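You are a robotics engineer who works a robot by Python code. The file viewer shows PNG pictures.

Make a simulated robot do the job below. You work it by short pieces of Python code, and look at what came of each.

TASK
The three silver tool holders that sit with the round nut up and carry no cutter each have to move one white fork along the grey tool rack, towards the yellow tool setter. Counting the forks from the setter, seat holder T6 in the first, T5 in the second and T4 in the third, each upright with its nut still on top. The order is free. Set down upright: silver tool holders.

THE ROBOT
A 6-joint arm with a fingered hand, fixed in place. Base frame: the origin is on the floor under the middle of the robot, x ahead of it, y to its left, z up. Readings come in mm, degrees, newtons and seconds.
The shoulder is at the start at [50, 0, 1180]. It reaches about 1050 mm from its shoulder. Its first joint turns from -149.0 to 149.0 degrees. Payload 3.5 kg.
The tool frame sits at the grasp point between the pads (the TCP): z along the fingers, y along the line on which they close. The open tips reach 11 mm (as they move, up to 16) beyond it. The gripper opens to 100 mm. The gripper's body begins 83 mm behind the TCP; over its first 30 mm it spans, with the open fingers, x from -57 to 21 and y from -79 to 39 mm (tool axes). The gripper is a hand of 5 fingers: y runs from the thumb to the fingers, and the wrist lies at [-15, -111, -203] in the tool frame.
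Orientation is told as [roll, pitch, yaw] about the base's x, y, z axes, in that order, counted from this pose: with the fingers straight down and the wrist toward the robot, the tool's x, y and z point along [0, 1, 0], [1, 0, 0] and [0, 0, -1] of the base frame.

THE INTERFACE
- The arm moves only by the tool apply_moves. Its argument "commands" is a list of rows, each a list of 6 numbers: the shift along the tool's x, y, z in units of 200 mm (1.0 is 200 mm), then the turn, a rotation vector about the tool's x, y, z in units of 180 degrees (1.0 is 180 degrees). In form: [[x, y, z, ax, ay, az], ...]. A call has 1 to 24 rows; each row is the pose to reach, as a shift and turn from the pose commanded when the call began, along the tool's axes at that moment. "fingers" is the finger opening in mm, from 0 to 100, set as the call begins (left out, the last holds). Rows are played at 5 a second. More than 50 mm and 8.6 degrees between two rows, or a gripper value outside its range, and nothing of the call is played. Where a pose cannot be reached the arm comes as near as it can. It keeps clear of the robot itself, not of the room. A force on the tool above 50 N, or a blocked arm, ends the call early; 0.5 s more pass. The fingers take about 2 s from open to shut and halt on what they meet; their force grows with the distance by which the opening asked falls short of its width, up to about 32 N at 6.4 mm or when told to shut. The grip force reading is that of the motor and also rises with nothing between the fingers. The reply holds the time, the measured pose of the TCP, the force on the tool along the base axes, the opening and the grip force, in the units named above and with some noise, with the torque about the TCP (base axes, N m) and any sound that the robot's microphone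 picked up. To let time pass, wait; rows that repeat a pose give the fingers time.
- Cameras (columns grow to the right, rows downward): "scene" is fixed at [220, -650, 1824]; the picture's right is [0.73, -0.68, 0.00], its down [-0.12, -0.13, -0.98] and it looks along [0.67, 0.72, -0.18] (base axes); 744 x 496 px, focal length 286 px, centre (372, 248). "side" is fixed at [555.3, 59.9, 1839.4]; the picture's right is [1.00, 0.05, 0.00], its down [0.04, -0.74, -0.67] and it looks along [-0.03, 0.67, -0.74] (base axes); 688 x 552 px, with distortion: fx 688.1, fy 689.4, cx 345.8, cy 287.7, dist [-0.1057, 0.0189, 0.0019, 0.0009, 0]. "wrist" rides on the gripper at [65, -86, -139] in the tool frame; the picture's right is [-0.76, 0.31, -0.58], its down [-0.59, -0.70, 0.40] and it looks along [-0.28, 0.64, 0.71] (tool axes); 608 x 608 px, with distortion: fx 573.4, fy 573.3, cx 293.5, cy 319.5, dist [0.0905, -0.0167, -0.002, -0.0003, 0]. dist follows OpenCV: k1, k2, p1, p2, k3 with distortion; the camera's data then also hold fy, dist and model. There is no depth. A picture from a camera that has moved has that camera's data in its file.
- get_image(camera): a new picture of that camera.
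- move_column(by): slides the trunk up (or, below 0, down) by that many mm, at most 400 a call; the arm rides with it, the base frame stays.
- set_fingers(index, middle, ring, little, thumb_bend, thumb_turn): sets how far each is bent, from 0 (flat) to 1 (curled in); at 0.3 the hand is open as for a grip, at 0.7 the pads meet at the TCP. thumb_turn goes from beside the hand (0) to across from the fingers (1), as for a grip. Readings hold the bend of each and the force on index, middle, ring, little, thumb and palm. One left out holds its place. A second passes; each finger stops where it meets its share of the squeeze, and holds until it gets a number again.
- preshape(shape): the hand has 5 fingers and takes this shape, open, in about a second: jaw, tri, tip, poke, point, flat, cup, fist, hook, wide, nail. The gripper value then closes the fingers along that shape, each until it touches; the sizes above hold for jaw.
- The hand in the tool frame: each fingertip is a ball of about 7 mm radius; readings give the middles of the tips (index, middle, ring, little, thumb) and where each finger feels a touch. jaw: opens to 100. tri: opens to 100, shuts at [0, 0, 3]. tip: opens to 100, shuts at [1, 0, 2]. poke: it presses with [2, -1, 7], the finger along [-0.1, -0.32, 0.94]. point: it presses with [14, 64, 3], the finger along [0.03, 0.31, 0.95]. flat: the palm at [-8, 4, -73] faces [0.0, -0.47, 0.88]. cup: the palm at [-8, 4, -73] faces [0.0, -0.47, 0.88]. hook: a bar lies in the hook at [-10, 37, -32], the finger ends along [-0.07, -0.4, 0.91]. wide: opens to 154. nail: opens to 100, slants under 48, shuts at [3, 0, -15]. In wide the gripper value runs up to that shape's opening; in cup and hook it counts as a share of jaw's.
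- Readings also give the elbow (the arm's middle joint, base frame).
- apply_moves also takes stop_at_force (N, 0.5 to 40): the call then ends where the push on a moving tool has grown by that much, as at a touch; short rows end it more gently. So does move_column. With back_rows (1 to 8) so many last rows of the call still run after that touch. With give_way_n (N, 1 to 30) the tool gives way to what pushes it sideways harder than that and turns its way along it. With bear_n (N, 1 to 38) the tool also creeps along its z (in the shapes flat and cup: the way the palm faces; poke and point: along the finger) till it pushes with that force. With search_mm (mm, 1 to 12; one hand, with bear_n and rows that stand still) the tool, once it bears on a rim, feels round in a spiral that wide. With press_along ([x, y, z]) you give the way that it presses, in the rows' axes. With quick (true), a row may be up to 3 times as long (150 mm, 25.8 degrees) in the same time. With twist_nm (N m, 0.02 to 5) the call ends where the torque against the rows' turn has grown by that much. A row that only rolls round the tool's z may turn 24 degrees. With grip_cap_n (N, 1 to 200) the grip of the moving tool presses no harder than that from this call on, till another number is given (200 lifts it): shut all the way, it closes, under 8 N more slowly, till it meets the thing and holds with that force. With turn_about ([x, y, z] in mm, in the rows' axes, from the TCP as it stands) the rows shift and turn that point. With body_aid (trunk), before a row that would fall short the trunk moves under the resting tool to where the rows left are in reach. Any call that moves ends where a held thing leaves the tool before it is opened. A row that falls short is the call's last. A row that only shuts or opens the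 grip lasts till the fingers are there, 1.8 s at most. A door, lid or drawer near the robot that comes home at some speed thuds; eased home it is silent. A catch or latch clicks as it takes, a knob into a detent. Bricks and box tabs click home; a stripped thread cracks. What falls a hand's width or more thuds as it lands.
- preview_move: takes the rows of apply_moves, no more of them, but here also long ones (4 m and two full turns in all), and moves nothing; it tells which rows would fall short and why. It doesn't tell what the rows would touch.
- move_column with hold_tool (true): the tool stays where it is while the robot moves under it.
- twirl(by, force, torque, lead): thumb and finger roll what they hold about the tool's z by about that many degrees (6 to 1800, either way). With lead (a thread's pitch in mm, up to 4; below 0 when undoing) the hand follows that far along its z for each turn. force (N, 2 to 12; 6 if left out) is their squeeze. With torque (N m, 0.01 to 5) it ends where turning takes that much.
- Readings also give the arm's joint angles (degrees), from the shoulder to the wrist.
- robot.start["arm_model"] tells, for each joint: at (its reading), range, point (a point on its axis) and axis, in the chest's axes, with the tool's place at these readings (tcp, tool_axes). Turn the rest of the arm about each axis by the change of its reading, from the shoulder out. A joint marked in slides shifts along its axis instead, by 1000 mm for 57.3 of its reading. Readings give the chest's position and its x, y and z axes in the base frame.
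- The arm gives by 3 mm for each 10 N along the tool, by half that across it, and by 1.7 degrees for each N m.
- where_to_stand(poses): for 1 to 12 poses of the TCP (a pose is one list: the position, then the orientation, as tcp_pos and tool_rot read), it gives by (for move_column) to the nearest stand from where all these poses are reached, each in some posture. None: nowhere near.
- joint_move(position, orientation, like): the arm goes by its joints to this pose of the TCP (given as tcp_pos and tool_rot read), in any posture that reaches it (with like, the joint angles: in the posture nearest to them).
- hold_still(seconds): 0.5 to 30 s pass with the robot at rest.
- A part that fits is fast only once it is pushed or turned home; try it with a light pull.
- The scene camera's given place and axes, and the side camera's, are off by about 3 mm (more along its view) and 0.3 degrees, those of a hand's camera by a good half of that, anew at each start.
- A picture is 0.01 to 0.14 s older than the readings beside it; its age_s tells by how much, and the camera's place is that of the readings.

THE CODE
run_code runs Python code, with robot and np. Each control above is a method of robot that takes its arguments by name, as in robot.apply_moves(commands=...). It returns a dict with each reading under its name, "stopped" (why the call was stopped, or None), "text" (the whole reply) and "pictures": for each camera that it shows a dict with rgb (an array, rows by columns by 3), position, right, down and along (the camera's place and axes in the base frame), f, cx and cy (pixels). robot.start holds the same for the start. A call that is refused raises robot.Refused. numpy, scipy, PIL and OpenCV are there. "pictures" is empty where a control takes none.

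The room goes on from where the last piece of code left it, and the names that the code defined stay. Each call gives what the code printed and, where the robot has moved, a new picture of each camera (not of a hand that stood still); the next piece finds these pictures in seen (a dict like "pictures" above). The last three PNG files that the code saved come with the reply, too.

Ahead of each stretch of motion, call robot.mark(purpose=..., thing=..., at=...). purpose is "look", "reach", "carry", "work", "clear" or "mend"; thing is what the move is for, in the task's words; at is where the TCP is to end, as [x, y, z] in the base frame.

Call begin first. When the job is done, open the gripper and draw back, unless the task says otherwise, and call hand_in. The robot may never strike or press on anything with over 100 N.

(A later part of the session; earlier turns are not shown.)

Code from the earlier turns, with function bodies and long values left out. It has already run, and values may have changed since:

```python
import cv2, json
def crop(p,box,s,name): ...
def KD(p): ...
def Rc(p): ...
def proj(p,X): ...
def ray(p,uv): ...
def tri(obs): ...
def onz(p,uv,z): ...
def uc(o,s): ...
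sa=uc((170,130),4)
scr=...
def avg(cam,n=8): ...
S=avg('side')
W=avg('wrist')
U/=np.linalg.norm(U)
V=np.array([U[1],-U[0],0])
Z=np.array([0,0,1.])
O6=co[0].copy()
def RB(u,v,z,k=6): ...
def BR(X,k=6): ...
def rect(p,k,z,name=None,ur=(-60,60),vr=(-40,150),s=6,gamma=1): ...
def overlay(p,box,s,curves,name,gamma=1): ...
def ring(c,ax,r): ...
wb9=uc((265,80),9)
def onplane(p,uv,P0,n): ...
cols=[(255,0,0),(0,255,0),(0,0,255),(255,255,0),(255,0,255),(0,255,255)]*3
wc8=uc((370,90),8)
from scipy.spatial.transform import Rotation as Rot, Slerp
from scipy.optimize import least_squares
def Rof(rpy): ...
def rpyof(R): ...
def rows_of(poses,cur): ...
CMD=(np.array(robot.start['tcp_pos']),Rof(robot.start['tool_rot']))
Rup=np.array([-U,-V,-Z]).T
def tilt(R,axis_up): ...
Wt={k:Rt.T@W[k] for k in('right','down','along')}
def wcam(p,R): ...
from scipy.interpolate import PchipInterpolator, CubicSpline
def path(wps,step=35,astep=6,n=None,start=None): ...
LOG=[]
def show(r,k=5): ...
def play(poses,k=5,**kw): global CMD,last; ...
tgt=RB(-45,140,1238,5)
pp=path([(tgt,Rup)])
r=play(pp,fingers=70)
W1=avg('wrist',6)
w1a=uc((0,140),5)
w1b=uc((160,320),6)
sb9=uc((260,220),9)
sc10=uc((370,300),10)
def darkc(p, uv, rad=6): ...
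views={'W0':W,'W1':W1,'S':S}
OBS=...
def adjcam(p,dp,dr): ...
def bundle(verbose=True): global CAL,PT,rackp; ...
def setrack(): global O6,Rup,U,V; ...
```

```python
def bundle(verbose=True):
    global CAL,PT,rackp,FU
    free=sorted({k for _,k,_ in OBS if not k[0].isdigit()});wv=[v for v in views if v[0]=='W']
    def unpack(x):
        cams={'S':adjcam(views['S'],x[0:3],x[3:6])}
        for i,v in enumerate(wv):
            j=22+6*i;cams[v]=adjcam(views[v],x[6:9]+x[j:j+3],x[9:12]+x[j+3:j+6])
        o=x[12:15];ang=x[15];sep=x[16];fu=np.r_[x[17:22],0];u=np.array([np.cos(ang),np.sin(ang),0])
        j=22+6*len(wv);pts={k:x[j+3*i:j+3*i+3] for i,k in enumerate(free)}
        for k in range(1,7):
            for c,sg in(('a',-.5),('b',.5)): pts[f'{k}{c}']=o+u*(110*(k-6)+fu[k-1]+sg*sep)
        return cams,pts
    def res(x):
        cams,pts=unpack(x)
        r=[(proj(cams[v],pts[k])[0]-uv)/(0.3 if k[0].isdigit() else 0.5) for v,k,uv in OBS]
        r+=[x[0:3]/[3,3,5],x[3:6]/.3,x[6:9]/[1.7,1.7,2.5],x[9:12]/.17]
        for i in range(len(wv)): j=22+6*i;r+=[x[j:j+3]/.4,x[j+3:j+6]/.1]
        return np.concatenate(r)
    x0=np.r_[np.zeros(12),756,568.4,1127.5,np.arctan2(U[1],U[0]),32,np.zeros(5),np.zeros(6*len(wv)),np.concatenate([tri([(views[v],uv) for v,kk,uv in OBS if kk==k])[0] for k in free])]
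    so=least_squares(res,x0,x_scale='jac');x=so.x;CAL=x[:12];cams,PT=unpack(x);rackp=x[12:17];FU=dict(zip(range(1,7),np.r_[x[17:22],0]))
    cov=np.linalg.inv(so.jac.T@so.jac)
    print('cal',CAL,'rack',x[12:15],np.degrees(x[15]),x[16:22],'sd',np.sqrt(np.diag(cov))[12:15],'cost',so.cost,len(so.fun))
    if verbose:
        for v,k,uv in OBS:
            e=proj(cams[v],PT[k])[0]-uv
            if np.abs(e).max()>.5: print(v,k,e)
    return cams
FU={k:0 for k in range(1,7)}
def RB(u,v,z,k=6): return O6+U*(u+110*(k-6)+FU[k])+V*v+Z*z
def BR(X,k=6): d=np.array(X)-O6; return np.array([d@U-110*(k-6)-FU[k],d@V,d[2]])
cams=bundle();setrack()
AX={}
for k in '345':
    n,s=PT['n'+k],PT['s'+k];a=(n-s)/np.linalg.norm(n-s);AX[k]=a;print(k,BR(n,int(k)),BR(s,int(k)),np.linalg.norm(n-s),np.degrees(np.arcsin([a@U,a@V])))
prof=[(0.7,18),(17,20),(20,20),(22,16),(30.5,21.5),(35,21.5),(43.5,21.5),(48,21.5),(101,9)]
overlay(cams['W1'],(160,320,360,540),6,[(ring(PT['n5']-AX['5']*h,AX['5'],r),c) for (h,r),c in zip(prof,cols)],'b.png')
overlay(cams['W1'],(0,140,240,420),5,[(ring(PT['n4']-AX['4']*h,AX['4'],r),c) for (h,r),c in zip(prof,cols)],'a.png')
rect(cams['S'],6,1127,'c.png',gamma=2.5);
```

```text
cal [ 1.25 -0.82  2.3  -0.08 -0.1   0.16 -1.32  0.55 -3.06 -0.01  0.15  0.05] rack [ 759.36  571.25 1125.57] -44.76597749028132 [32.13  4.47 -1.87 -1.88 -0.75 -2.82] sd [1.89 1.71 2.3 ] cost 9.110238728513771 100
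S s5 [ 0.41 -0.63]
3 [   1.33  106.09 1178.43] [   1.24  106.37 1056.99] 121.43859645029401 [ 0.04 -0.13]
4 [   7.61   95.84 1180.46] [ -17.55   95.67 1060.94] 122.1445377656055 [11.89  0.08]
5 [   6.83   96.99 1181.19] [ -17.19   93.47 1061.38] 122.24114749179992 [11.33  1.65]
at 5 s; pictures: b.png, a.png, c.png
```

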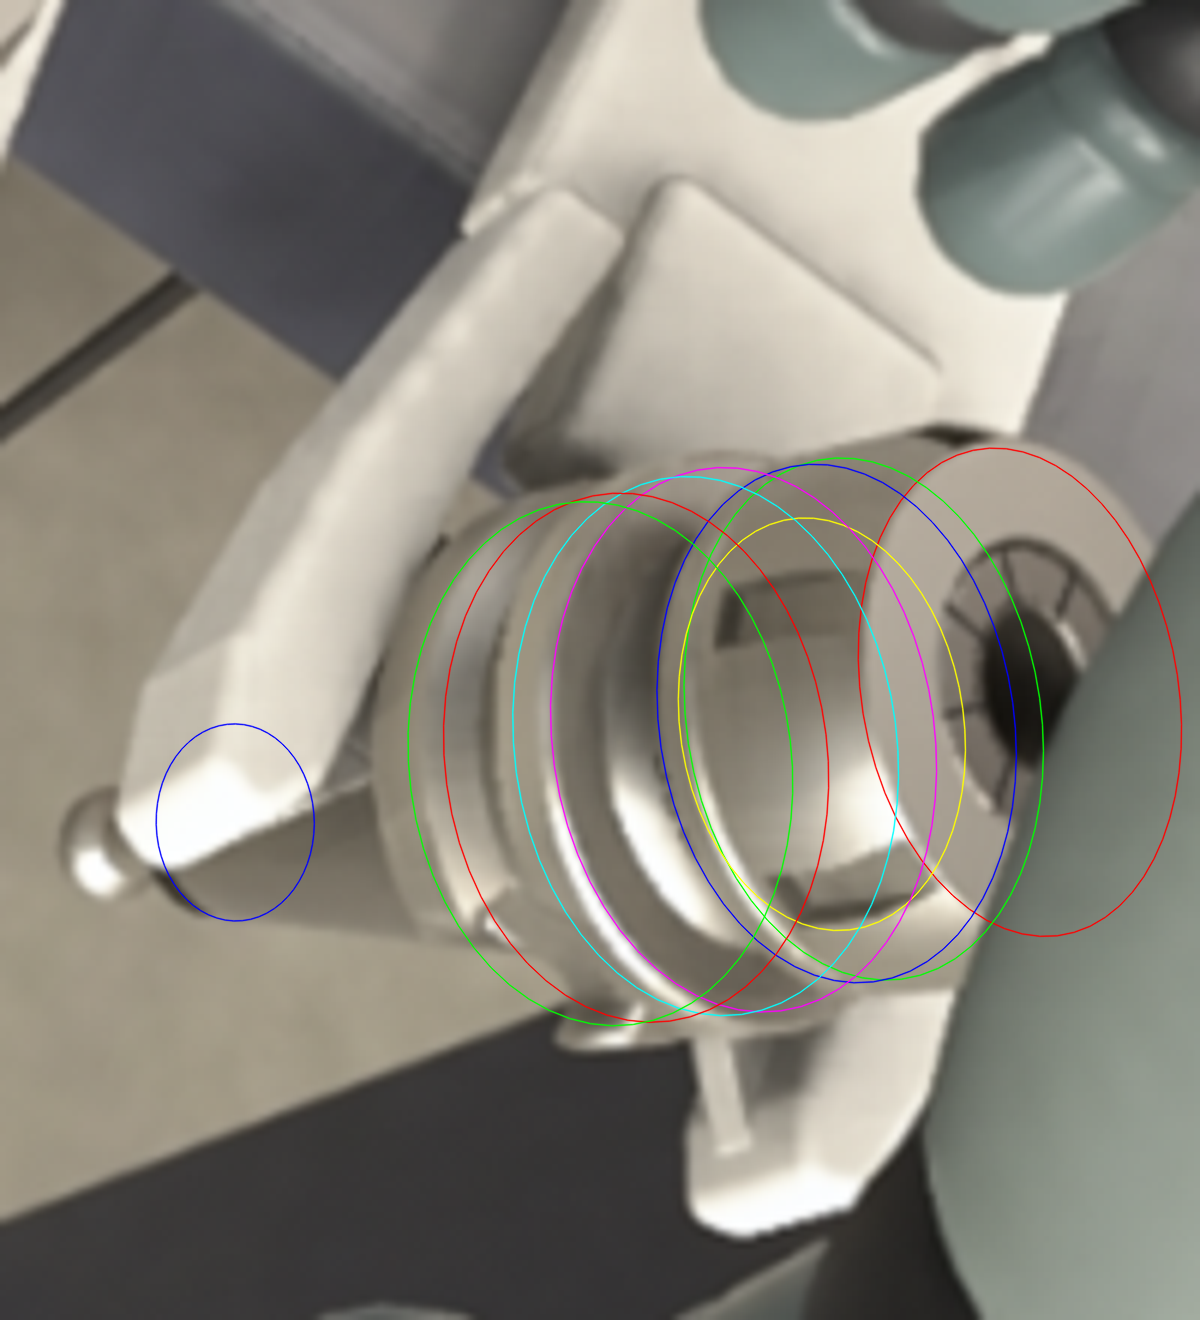

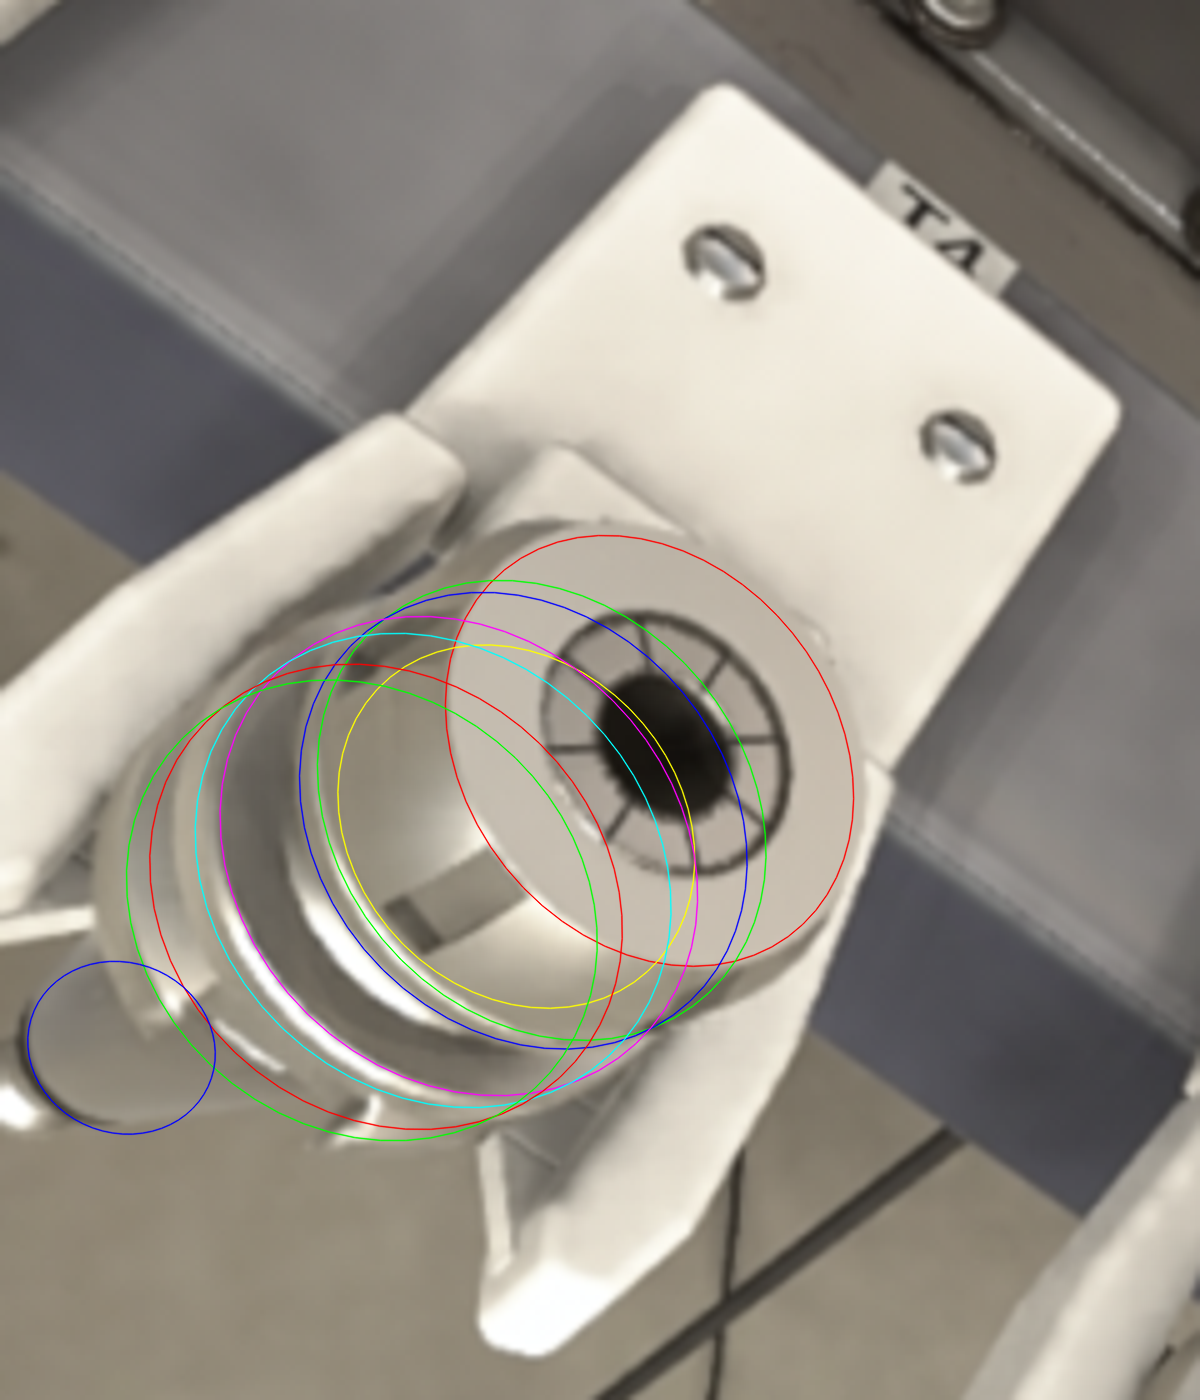

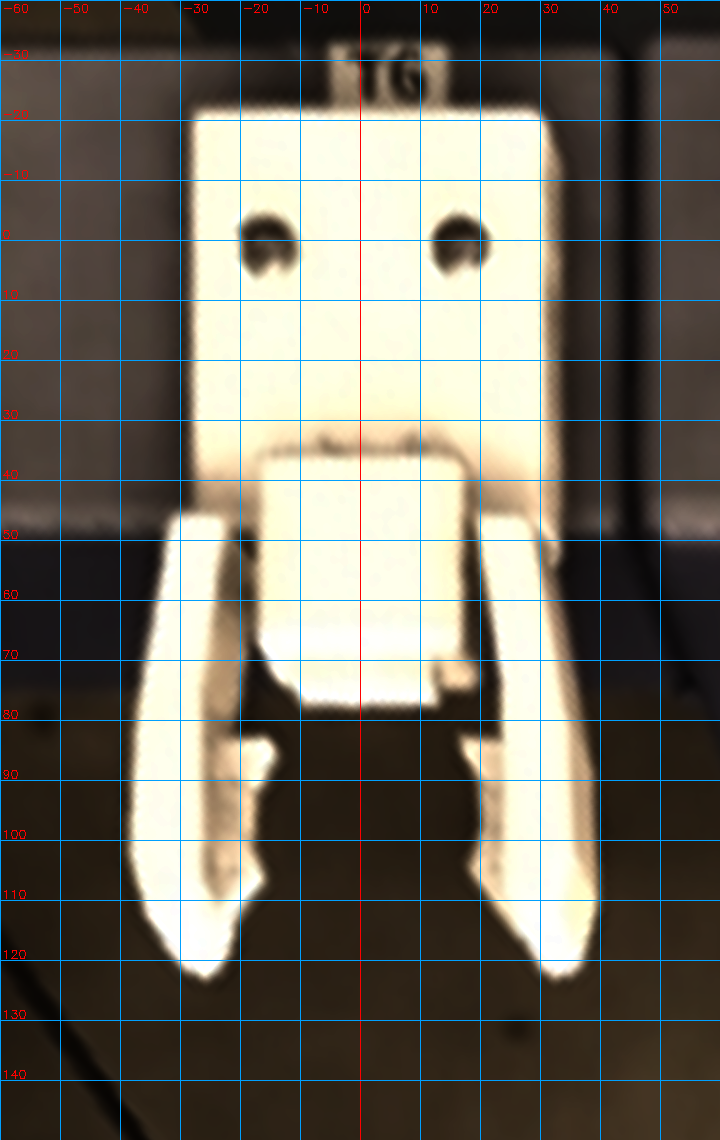

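```python
def grasp_pose(n,a,h): return (n-a*h,tilt(Rup,a))
G=grasp_pose(PT['n5'],AX['5'],10.5);PG=grasp_pose(PT['n5'],AX['5'],-30)
print(BR(G[0],5),rpyof(G[1]))
robot.mark(purpose='reach',thing='silver tool holder T6',at=[float(x) for x in G[0]])
pp=path([PG,G],step=22,astep=4)
for p,R in pp: print(BR(p,5),rpyof(R))
r=play(pp)
```

```text
[   4.77   96.69 1170.9 ] [11.34 -1.65 45.07]
[ -30.68  135.49 1237.43] [ 2.23 -0.33 45.26]
[ -15.44  123.34 1234.69] [ 5.25 -0.77 45.22]
[  -0.93  111.06 1228.89] [ 8.29 -1.21 45.16]
[   9.22  101.78 1220.35] [10.53 -1.53 45.1 ]
[  12.73   97.84 1210.51] [11.34 -1.65 45.07]
[  11.79   97.12 1197.16] [11.34 -1.65 45.07]
[   8.68   96.76 1182.03] [11.34 -1.65 45.07]
[   4.77   96.69 1170.9 ] [11.34 -1.65 45.07]
t 7.4 stopped None | rack [   7.27   97.87 1171.2 ] cmd [   4.77   96.69 1170.9 ] rot [11.5, -1.9, 45.2] cmdrot [11.34 -1.65 45.07]
 F(u,v,z) [-0.28 -0.28 -0.7 ] M [-0.01 -0.01 -0.03] w 69.1 ff 0.0 [0.1, 0.0, 0.1, 0.0, 0.0, 0.1]
 tips [[9.3, 41.8, 4.2], [-8.9, 41.7, 4.2], [-23.8, -15.1, -40.8], [-33.4, -16.1, -49.0], [-0.2, -42.3, 3.1]]
  ['joint angles: [-40.9, 105.0, 0.0, 13.4, 12.9, -66.6, -1.5]', "joints allow a turn about the tool's z of: [90.0, -60.0]", 'trunk travel left (down, up): [-675.0, 35.0]']
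at 7 s; pictures: scene, wrist, side
```

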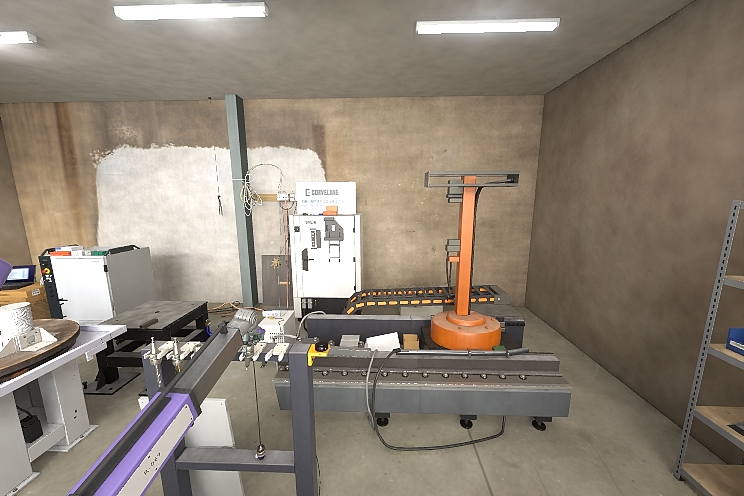

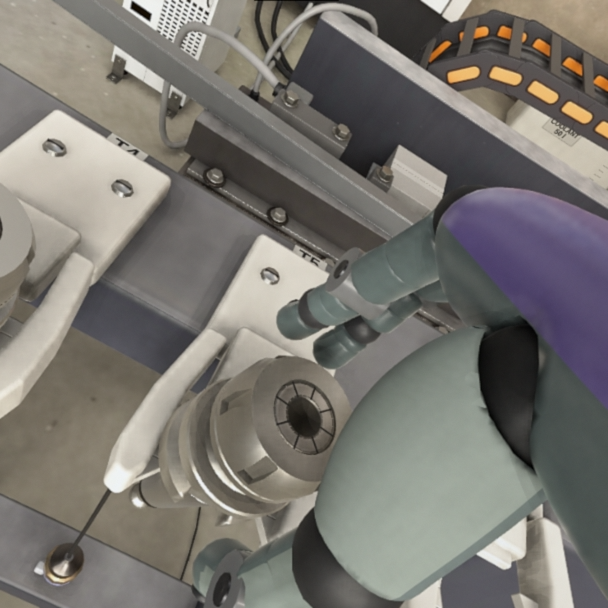

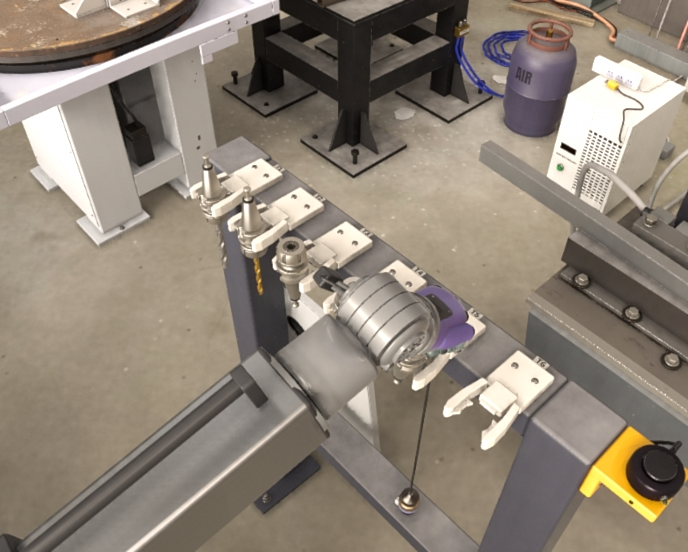

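```python
W2=avg('wrist',4);print(W2['position'],last['pictures'].keys() if last['pictures'] else None, seen['wrist']['position'])
crop(W2,(110,240,370,540),4,'a.png');crop(W2,(30,120,150,220),8,'b.png')
```

```text
[ 526.6  539.2 1316.3] None [ 526.6  539.2 1316.3]
at 7 s; pictures: a.png, b.png
```

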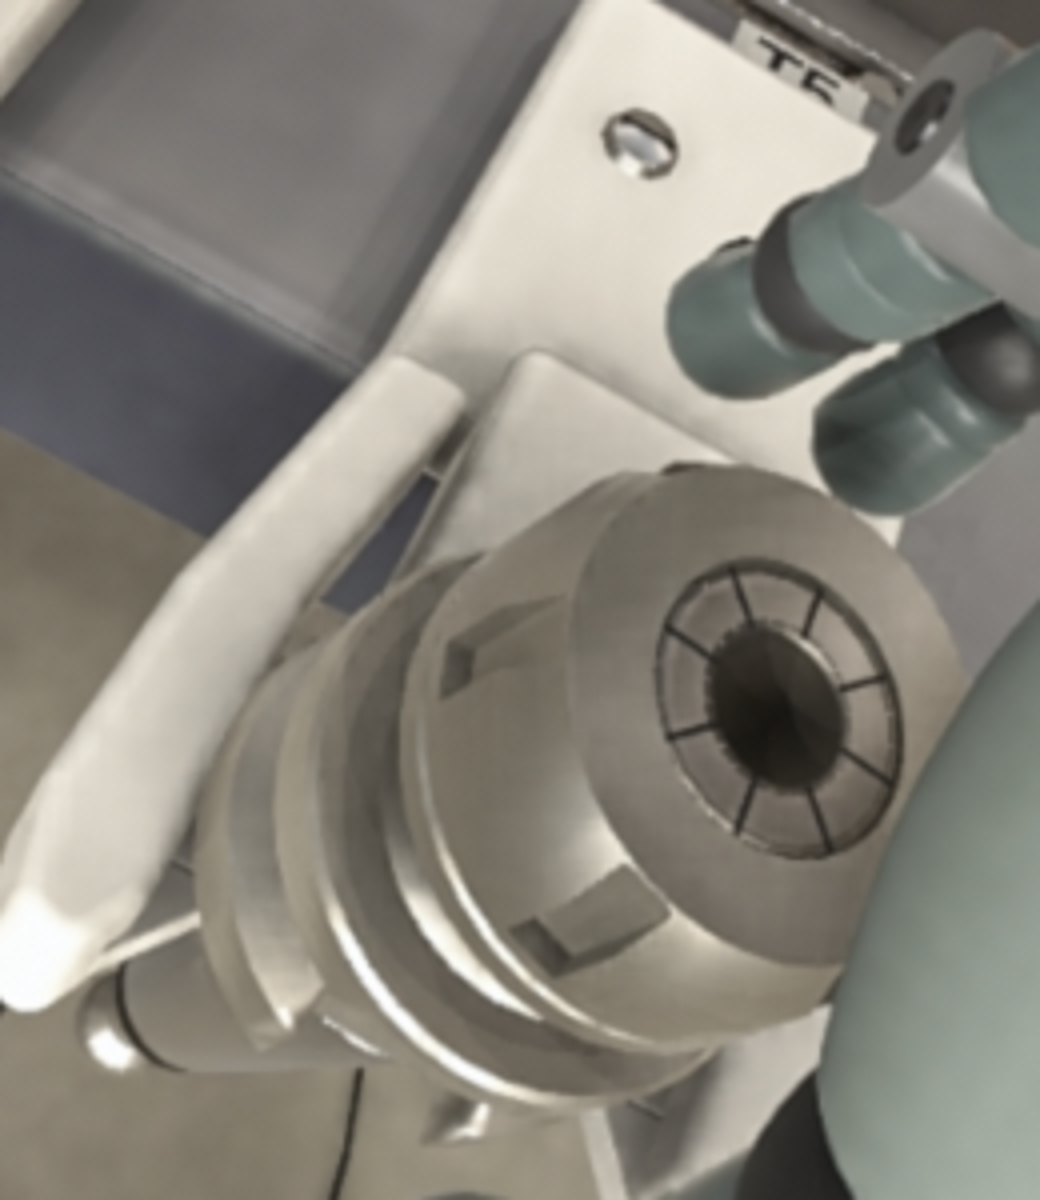

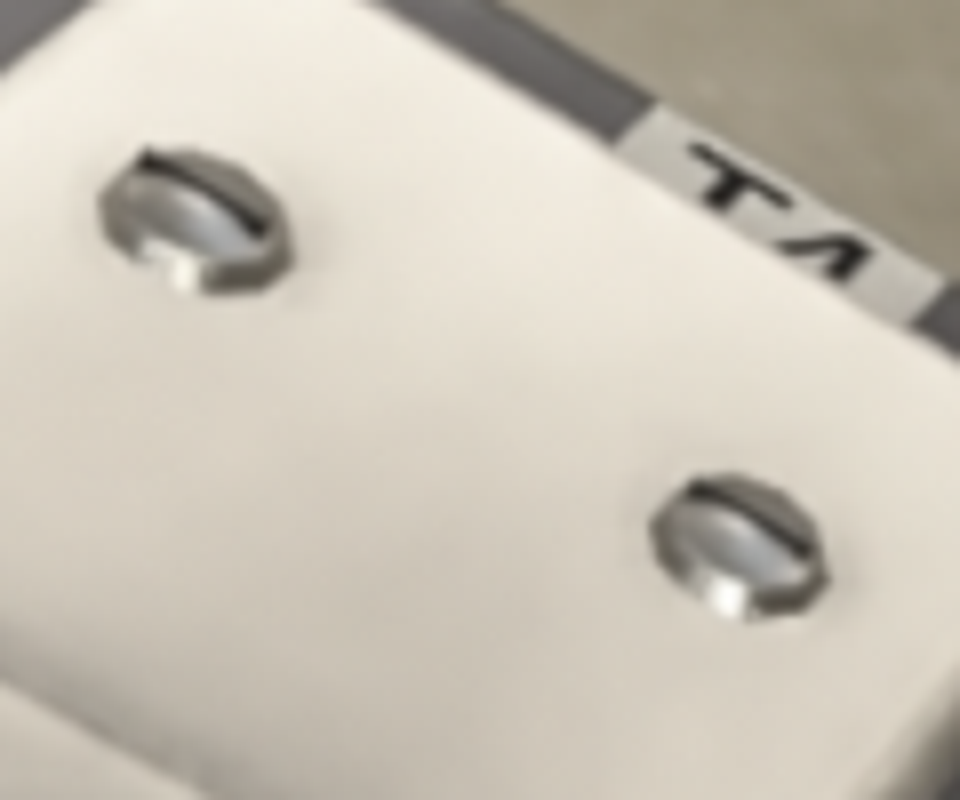

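```python
w2a=uc((110,240),4);w2b=uc((30,120),8)
views['W2']=W2
OBS+=[('W2','4a',w2b(196,222)),('W2','4b',w2b(739,547)),('W2','5a',w2a(640,145)),('W2','n5',w2a(777,706)),('W2','s5',w2a(126,1017))]
cams=bundle();setrack()
def holders():
    for k in '345':
        n,s=PT['n'+k],PT['s'+k];a=(n-s)/np.linalg.norm(n-s);AX[k]=a;print(k,BR(n,int(k)),BR(s,int(k)),np.linalg.norm(n-s),np.degrees(np.arcsin([a@U,a@V])))
holders()
def toolpose(p):
    # tool pose from an uncorrected wrist picture
    Mt=np.array([Wt['right'],Wt['down'],Wt['along']]);R=Rc(p).T@Mt;u,s,v=np.linalg.svd(R);R=u@v
    return p['position']-R@Wt['position'],R
tp,tR=np.array(last['tcp_pos']),Rof(last['tool_rot'])
print('cam in tool',tR.T@(W2['position']-tp))
print('nut in tool',tR.T@(PT['n5']-tp),'axis',tR.T@AX['5'])
q=cams['W2'];cur=[]
for f in np.array(last['fingertips']):
    c=tp+tR@f;cur.append((ring(c,c-q['position'],7),(255,0,0)))
overlay(q,(150,260,400,608),4,cur,'a.png')
```

```text
cal [ 1.49 -0.36  0.84 -0.04 -0.1   0.14 -2.07  0.75 -2.59  0.05  0.11  0.09] rack [ 760.15  570.49 1124.26] -44.772748438152696 [32.14  3.45 -2.72 -2.55 -1.36 -2.92] sd [1.61 1.6  1.88] cost 12.363450589659395 116
S s5 [ 0.73 -0.71]
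3 [   1.22  106.16 1177.27] [   1.24  106.54 1055.65] 121.61886091262261 [-0.01 -0.18]
4 [   7.51   95.94 1179.32] [ -17.45   95.83 1059.58] 122.31518785099864 [11.77  0.05]
5 [   6.58   97.01 1179.95] [ -17.22   93.21 1059.87] 122.47324518561206 [11.2   1.78]
cam in tool [  65.83  -83.97 -137.6 ]
nut in tool [ 1.44  1.17 -8.6 ] axis [ 0.01  0.   -1.  ]
at 7 s; pictures: a.png
```

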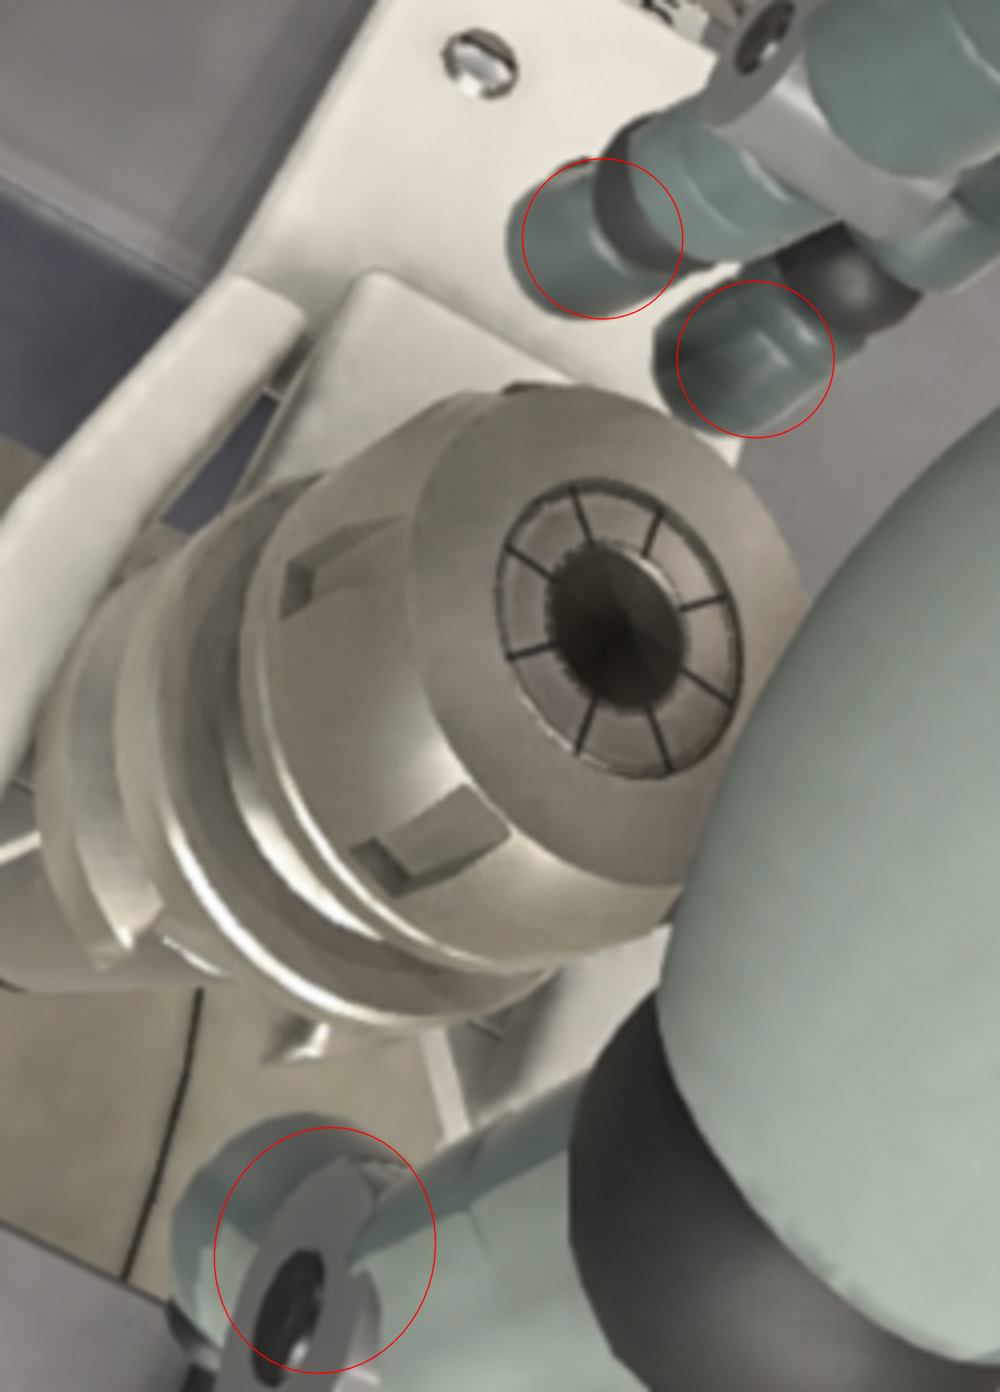

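```python
tp2,tR2=toolpose(W2)
print(BR(tp2,5),rpyof(tR2),'| reading',BR(tp,5),last['tool_rot'],'| cmd',BR(CMD[0],5),rpyof(CMD[1]))
print('nut in tool',tR2.T@(PT['n5']-tp2),'axis',tR2.T@AX['5'])
a,b=toolpose(W1);print(BR(a,5),rpyof(b),BR(LOG[0]['tcp_pos'],5),LOG[0]['tool_rot'])
g=robot.get_image(camera='wrist');print(g.keys(),g['text'])
pv=robot.preview_move(commands=[[0,0,0,0,0,0]]);print(pv['text']);print({k:v for k,v in pv.items() if k not in('text','pictures')})
print(np.array([CMD[0]+CMD[1]@f for f in np.array(last['fingertips'])]))
q=cams['W2'];cur=[]
for f in np.array(last['fingertips']):
    c=tp2+tR2@f;cur.append((ring(c,c-q['position'],7),(255,0,0)))
overlay(q,(150,260,400,608),4,cur,'a.png')
```

```text
[   4.76   96.04 1171.38] [11.43 -1.67 45.23] | reading [   6.28   97.89 1171.2 ] [11.5, -1.9, 45.2] | cmd [   3.78   96.71 1170.9 ] [11.34 -1.65 45.07]
nut in tool [-0.08 -0.72 -8.78] axis [ 0. -0. -1.]
[ -44.33  143.06 1238.16] [ 0.32  0.11 45.52] [ -42.2   143.59 1237.4 ] [0.3, 0.1, 45.4]
dict_keys(['stopped', 'text', 'taken', 'pictures']) taken
every row is in reach
fingertips at the last pose, as now bent (base frame): [[639.0, 613.0, 1170.0], [651.0, 601.0, 1166.0], [626.0, 542.0, 1205.0], [634.0, 535.0, 1211.0], [586.0, 548.0, 1166.0]]
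{'stopped': None, 'every row is in reach': '', 'fingertips at the last pose, as now bent (base frame)': [[639.0, 613.0, 1170.0], [651.0, 601.0, 1166.0], [626.0, 542.0, 1205.0], [634.0, 535.0, 1211.0], [586.0, 548.0, 1166.0]]}
[[ 637.07  615.35 1169.81]
 [ 649.71  602.75 1166.23]
 [ 625.38  545.15 1205.77]
 [ 632.35  536.53 1211.89]
 [ 584.47  549.12 1166.6 ]]
at 7 s; pictures: scene, wrist, side, a.png
```

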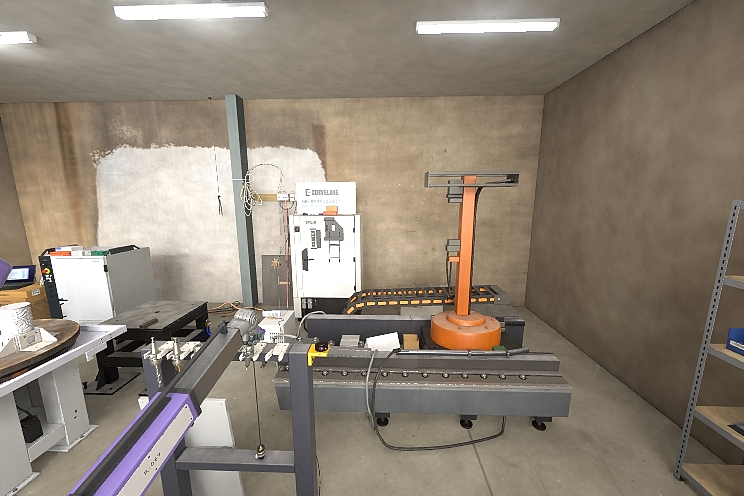

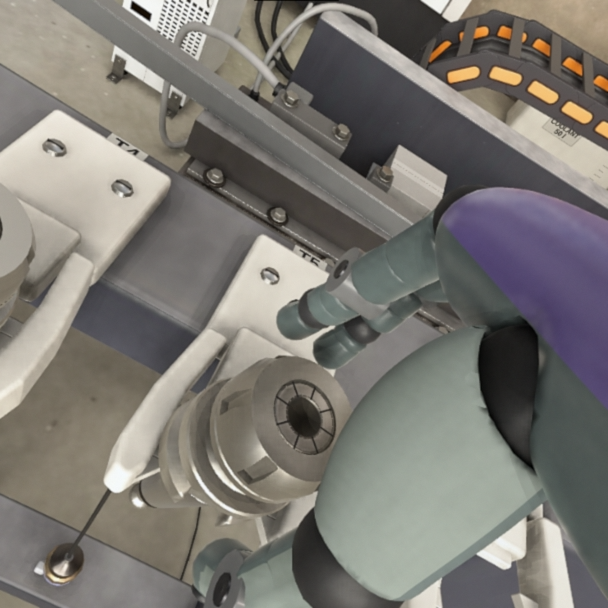

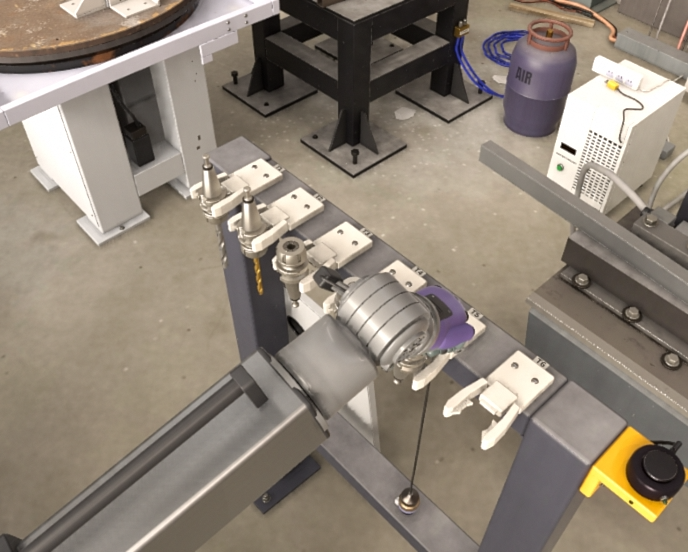

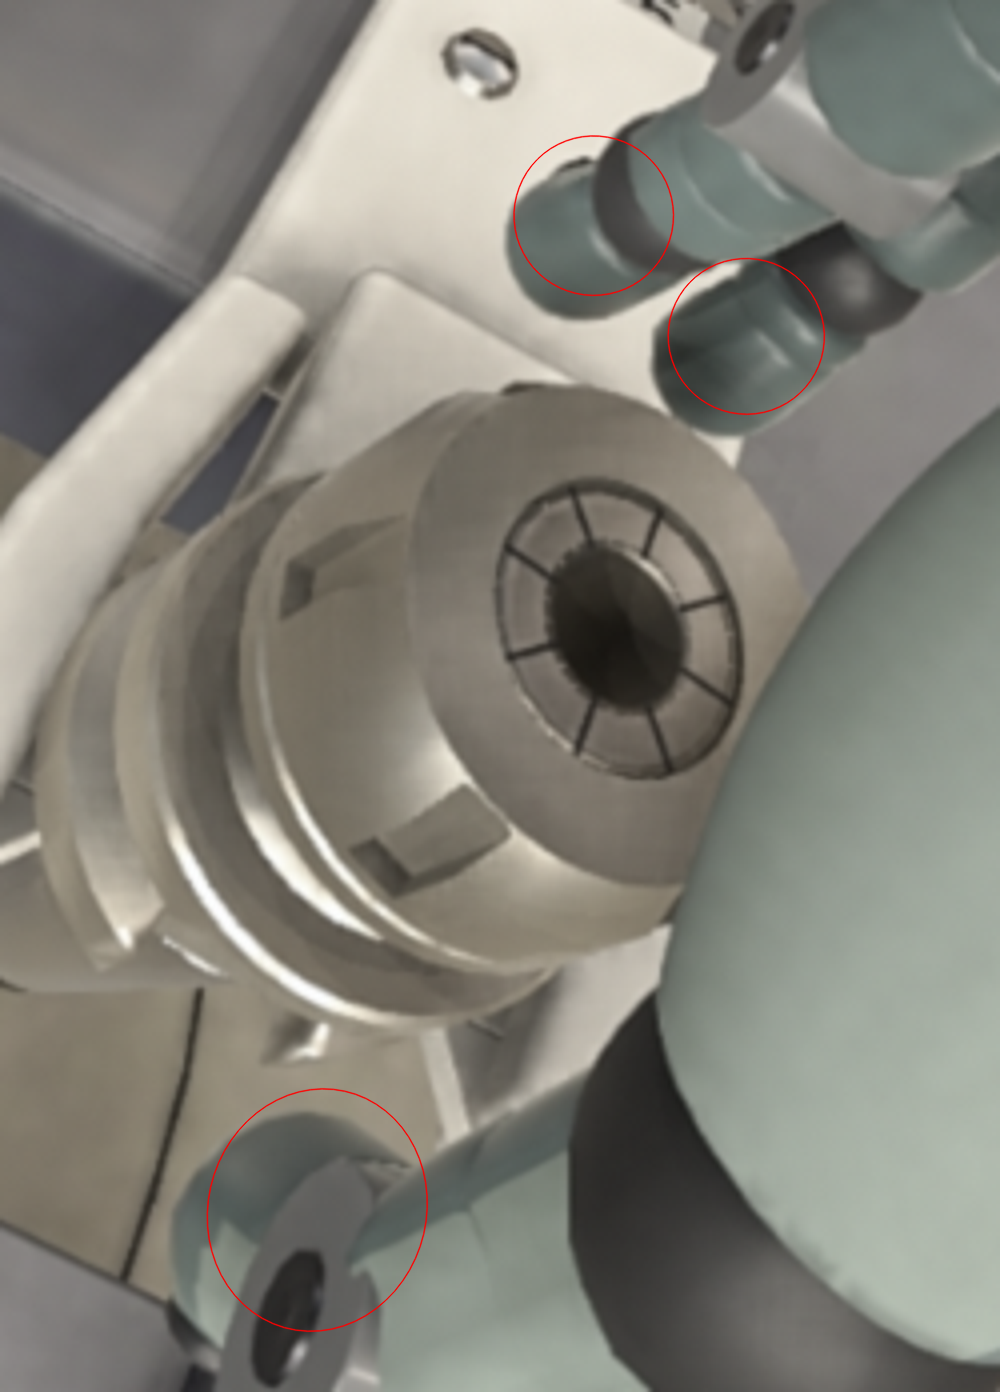

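```python
def sync():
    # take the commanded position from the preview's fingertips (moves nothing)
    global CMD
    pv=robot.preview_move(commands=[[0,0,0,0,0,0]]);ft=np.array(pv['fingertips at the last pose, as now bent (base frame)'])
    CMD=((ft-np.array(last['fingertips'])@CMD[1].T).mean(0),CMD[1])
sync()
r=play([CMD],fingers=0)
```

```text
t 10.0 stopped None | rack [   5.78   97.39 1170.  ] cmd [   6.17   97.12 1170.43] rot [11.6, -1.7, 45.1] cmdrot [11.34 -1.65 45.07]
 F(u,v,z) [ 1.63 -0.49 -0.1 ] M [-0.05  0.02 -0.01] w 30.2 ff 30.1 [14.1, 17.1, 0.0, 0.0, 28.2, 0.0]
 tips [[8.0, 24.1, 4.0], [-9.4, 22.7, 4.0], [-22.5, -19.2, -47.1], [-30.4, -17.8, -57.8], [-0.4, -25.4, 2.9]]
  ['mean force: [0.29, -0.08, 0.2]', 'touch: [[7.7, 20.1, 3.2], [-7.0, 20.0, 4.2], -, -, [1.5, -21.3, 3.8]]', 'joint angles: [-40.9, 104.9, 0.0, 13.4, 12.9, -66.7, -1.5]', "joints allow a turn about the tool's z of: [90.0, -60.0]", 'trunk travel left (down, up): [-675.0, 35.0]']
at 10 s; pictures: scene, wrist, side
```

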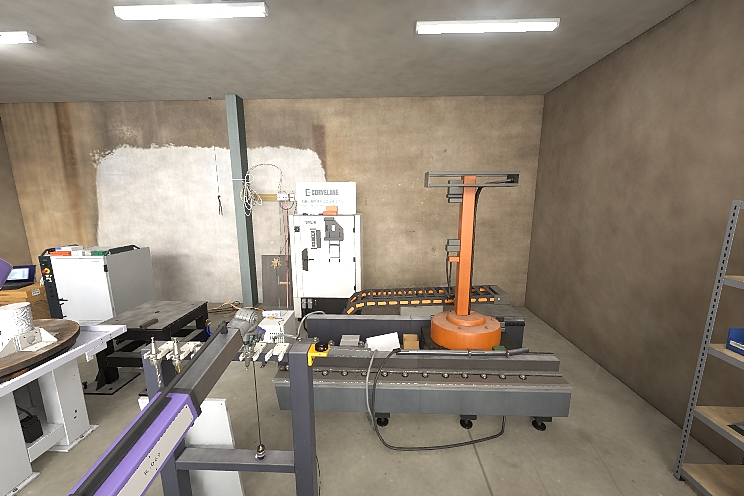

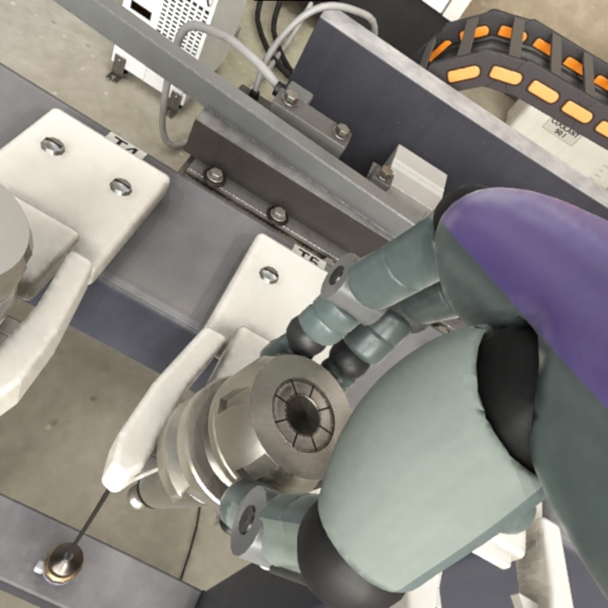

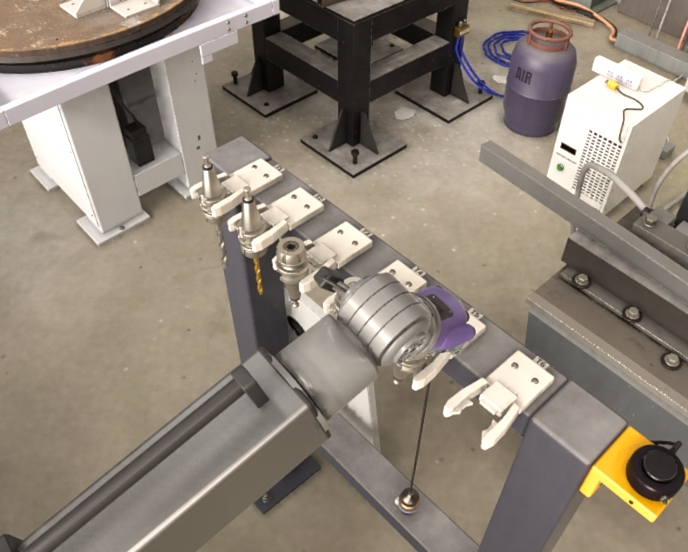

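```python
def axis_pose(k,u0,v0,ztcp,R,z0=1123):
    a=-R[:,2];return (RB(u0,v0,z0,k)+a*(ztcp-z0)/a[2],R)
def slerp(Ra,Rb,t): return Ra@Rot.from_rotvec(t*Rot.from_matrix(Ra.T@Rb).as_rotvec()).as_matrix()
a=-CMD[1][:,2];b=BR(CMD[0]-a*(CMD[0][2]-1123)/a[2],5);print('axis at the ribs',b)
robot.mark(purpose='carry',thing='silver tool holder T6',at=[float(x) for x in RB(0,96,1168,6)])
Rg=CMD[1]
pp=[axis_pose(5,b[0]*(1-t),b[1]+(96-b[1])*t,CMD[0][2]+dz,slerp(Rg,Rup,f)) for dz,t,f in[(4,.1,0),(8,.35,.1),(13,.6,.25),(18,.8,.4)]]
for p,R in pp: print(BR(p,5),rpyof(R))
r=play(pp,stop_at_force=15)
```

```text
axis at the ribs [  -3.34   95.73 1123.  ]
[   7.31   97.27 1174.43] [11.34 -1.65 45.07]
[   7.81   97.29 1178.43] [10.2  -1.48 45.1 ]
[   7.7    97.21 1183.43] [ 8.5  -1.24 45.14]
[   7.14   97.09 1188.43] [ 6.8  -0.99 45.17]
t 11.3 stopped None | rack [   8.4    96.91 1188.4 ] cmd [   7.14   97.09 1188.43] rot [7.0, -1.0, 45.4] cmdrot [ 6.8  -0.99 45.17]
 F(u,v,z) [-0.21 -0.35 -4.8 ] M [-0.01  0.05 -0.02] w 28.6 ff 32.6 [16.2, 11.6, 0.1, 0.0, 28.2, 0.1]
 tips [[9.7, 24.7, 3.9], [-10.8, 19.7, 3.1], [-22.6, -19.6, -54.7], [-31.4, -17.5, -63.2], [-1.0, -24.4, 1.8]]
  ['touch: [[8.9, 19.6, 4.1], [-8.3, 16.9, 2.6], -, -, [-0.1, -20.2, 3.3]]', 'joint angles: [-42.1, 106.8, 0.0, 13.9, 8.1, -68.9, -1.2]', "joints allow a turn about the tool's z of: [80.0, -60.0]", 'trunk travel left (down, up): [-675.0, 35.0]']
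at 11 s; pictures: scene, wrist, side
```

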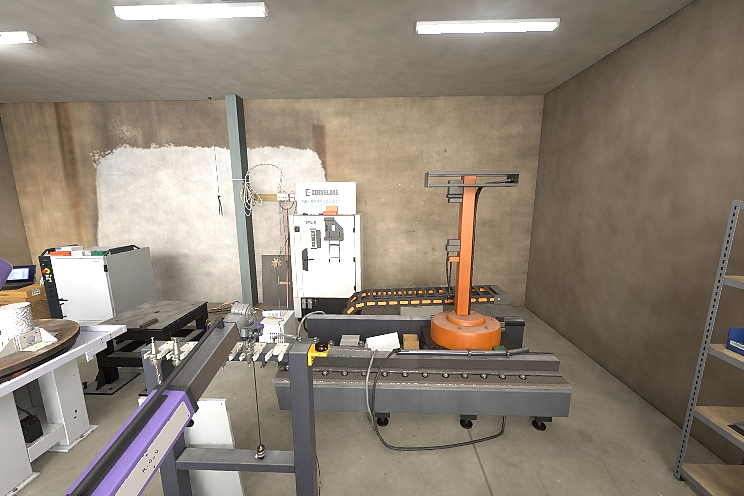

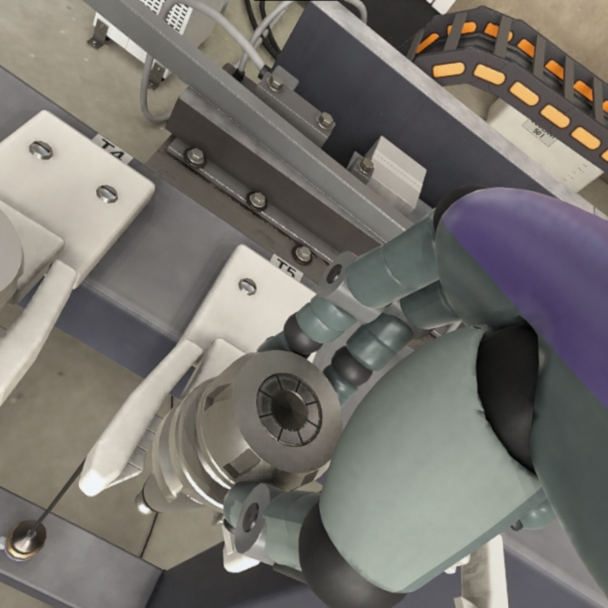

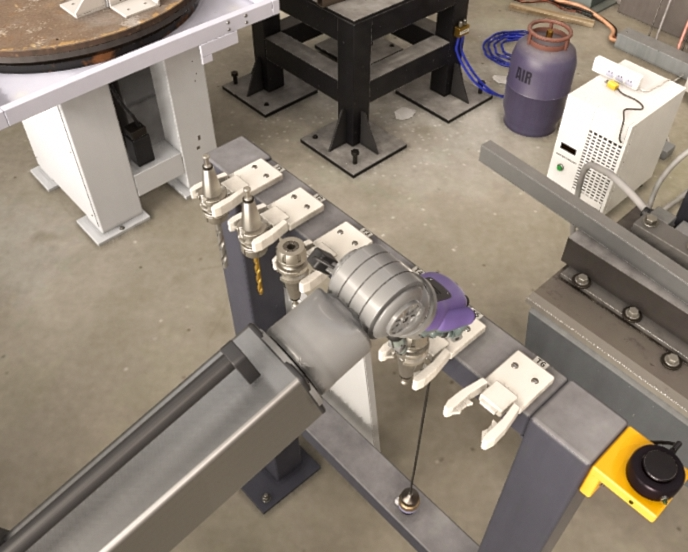

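```python
W3=avg('wrist',3);S3=avg('side',4)
print(np.abs(W3['rgb'].astype(int)-seen['wrist']['rgb']).mean())
crop(W3,(110,290,370,570),4,'a.png');crop(S3,(360,300,480,410),9,'b.png')
```

```text
5.19103474145891
at 11 s; pictures: a.png, b.png
```

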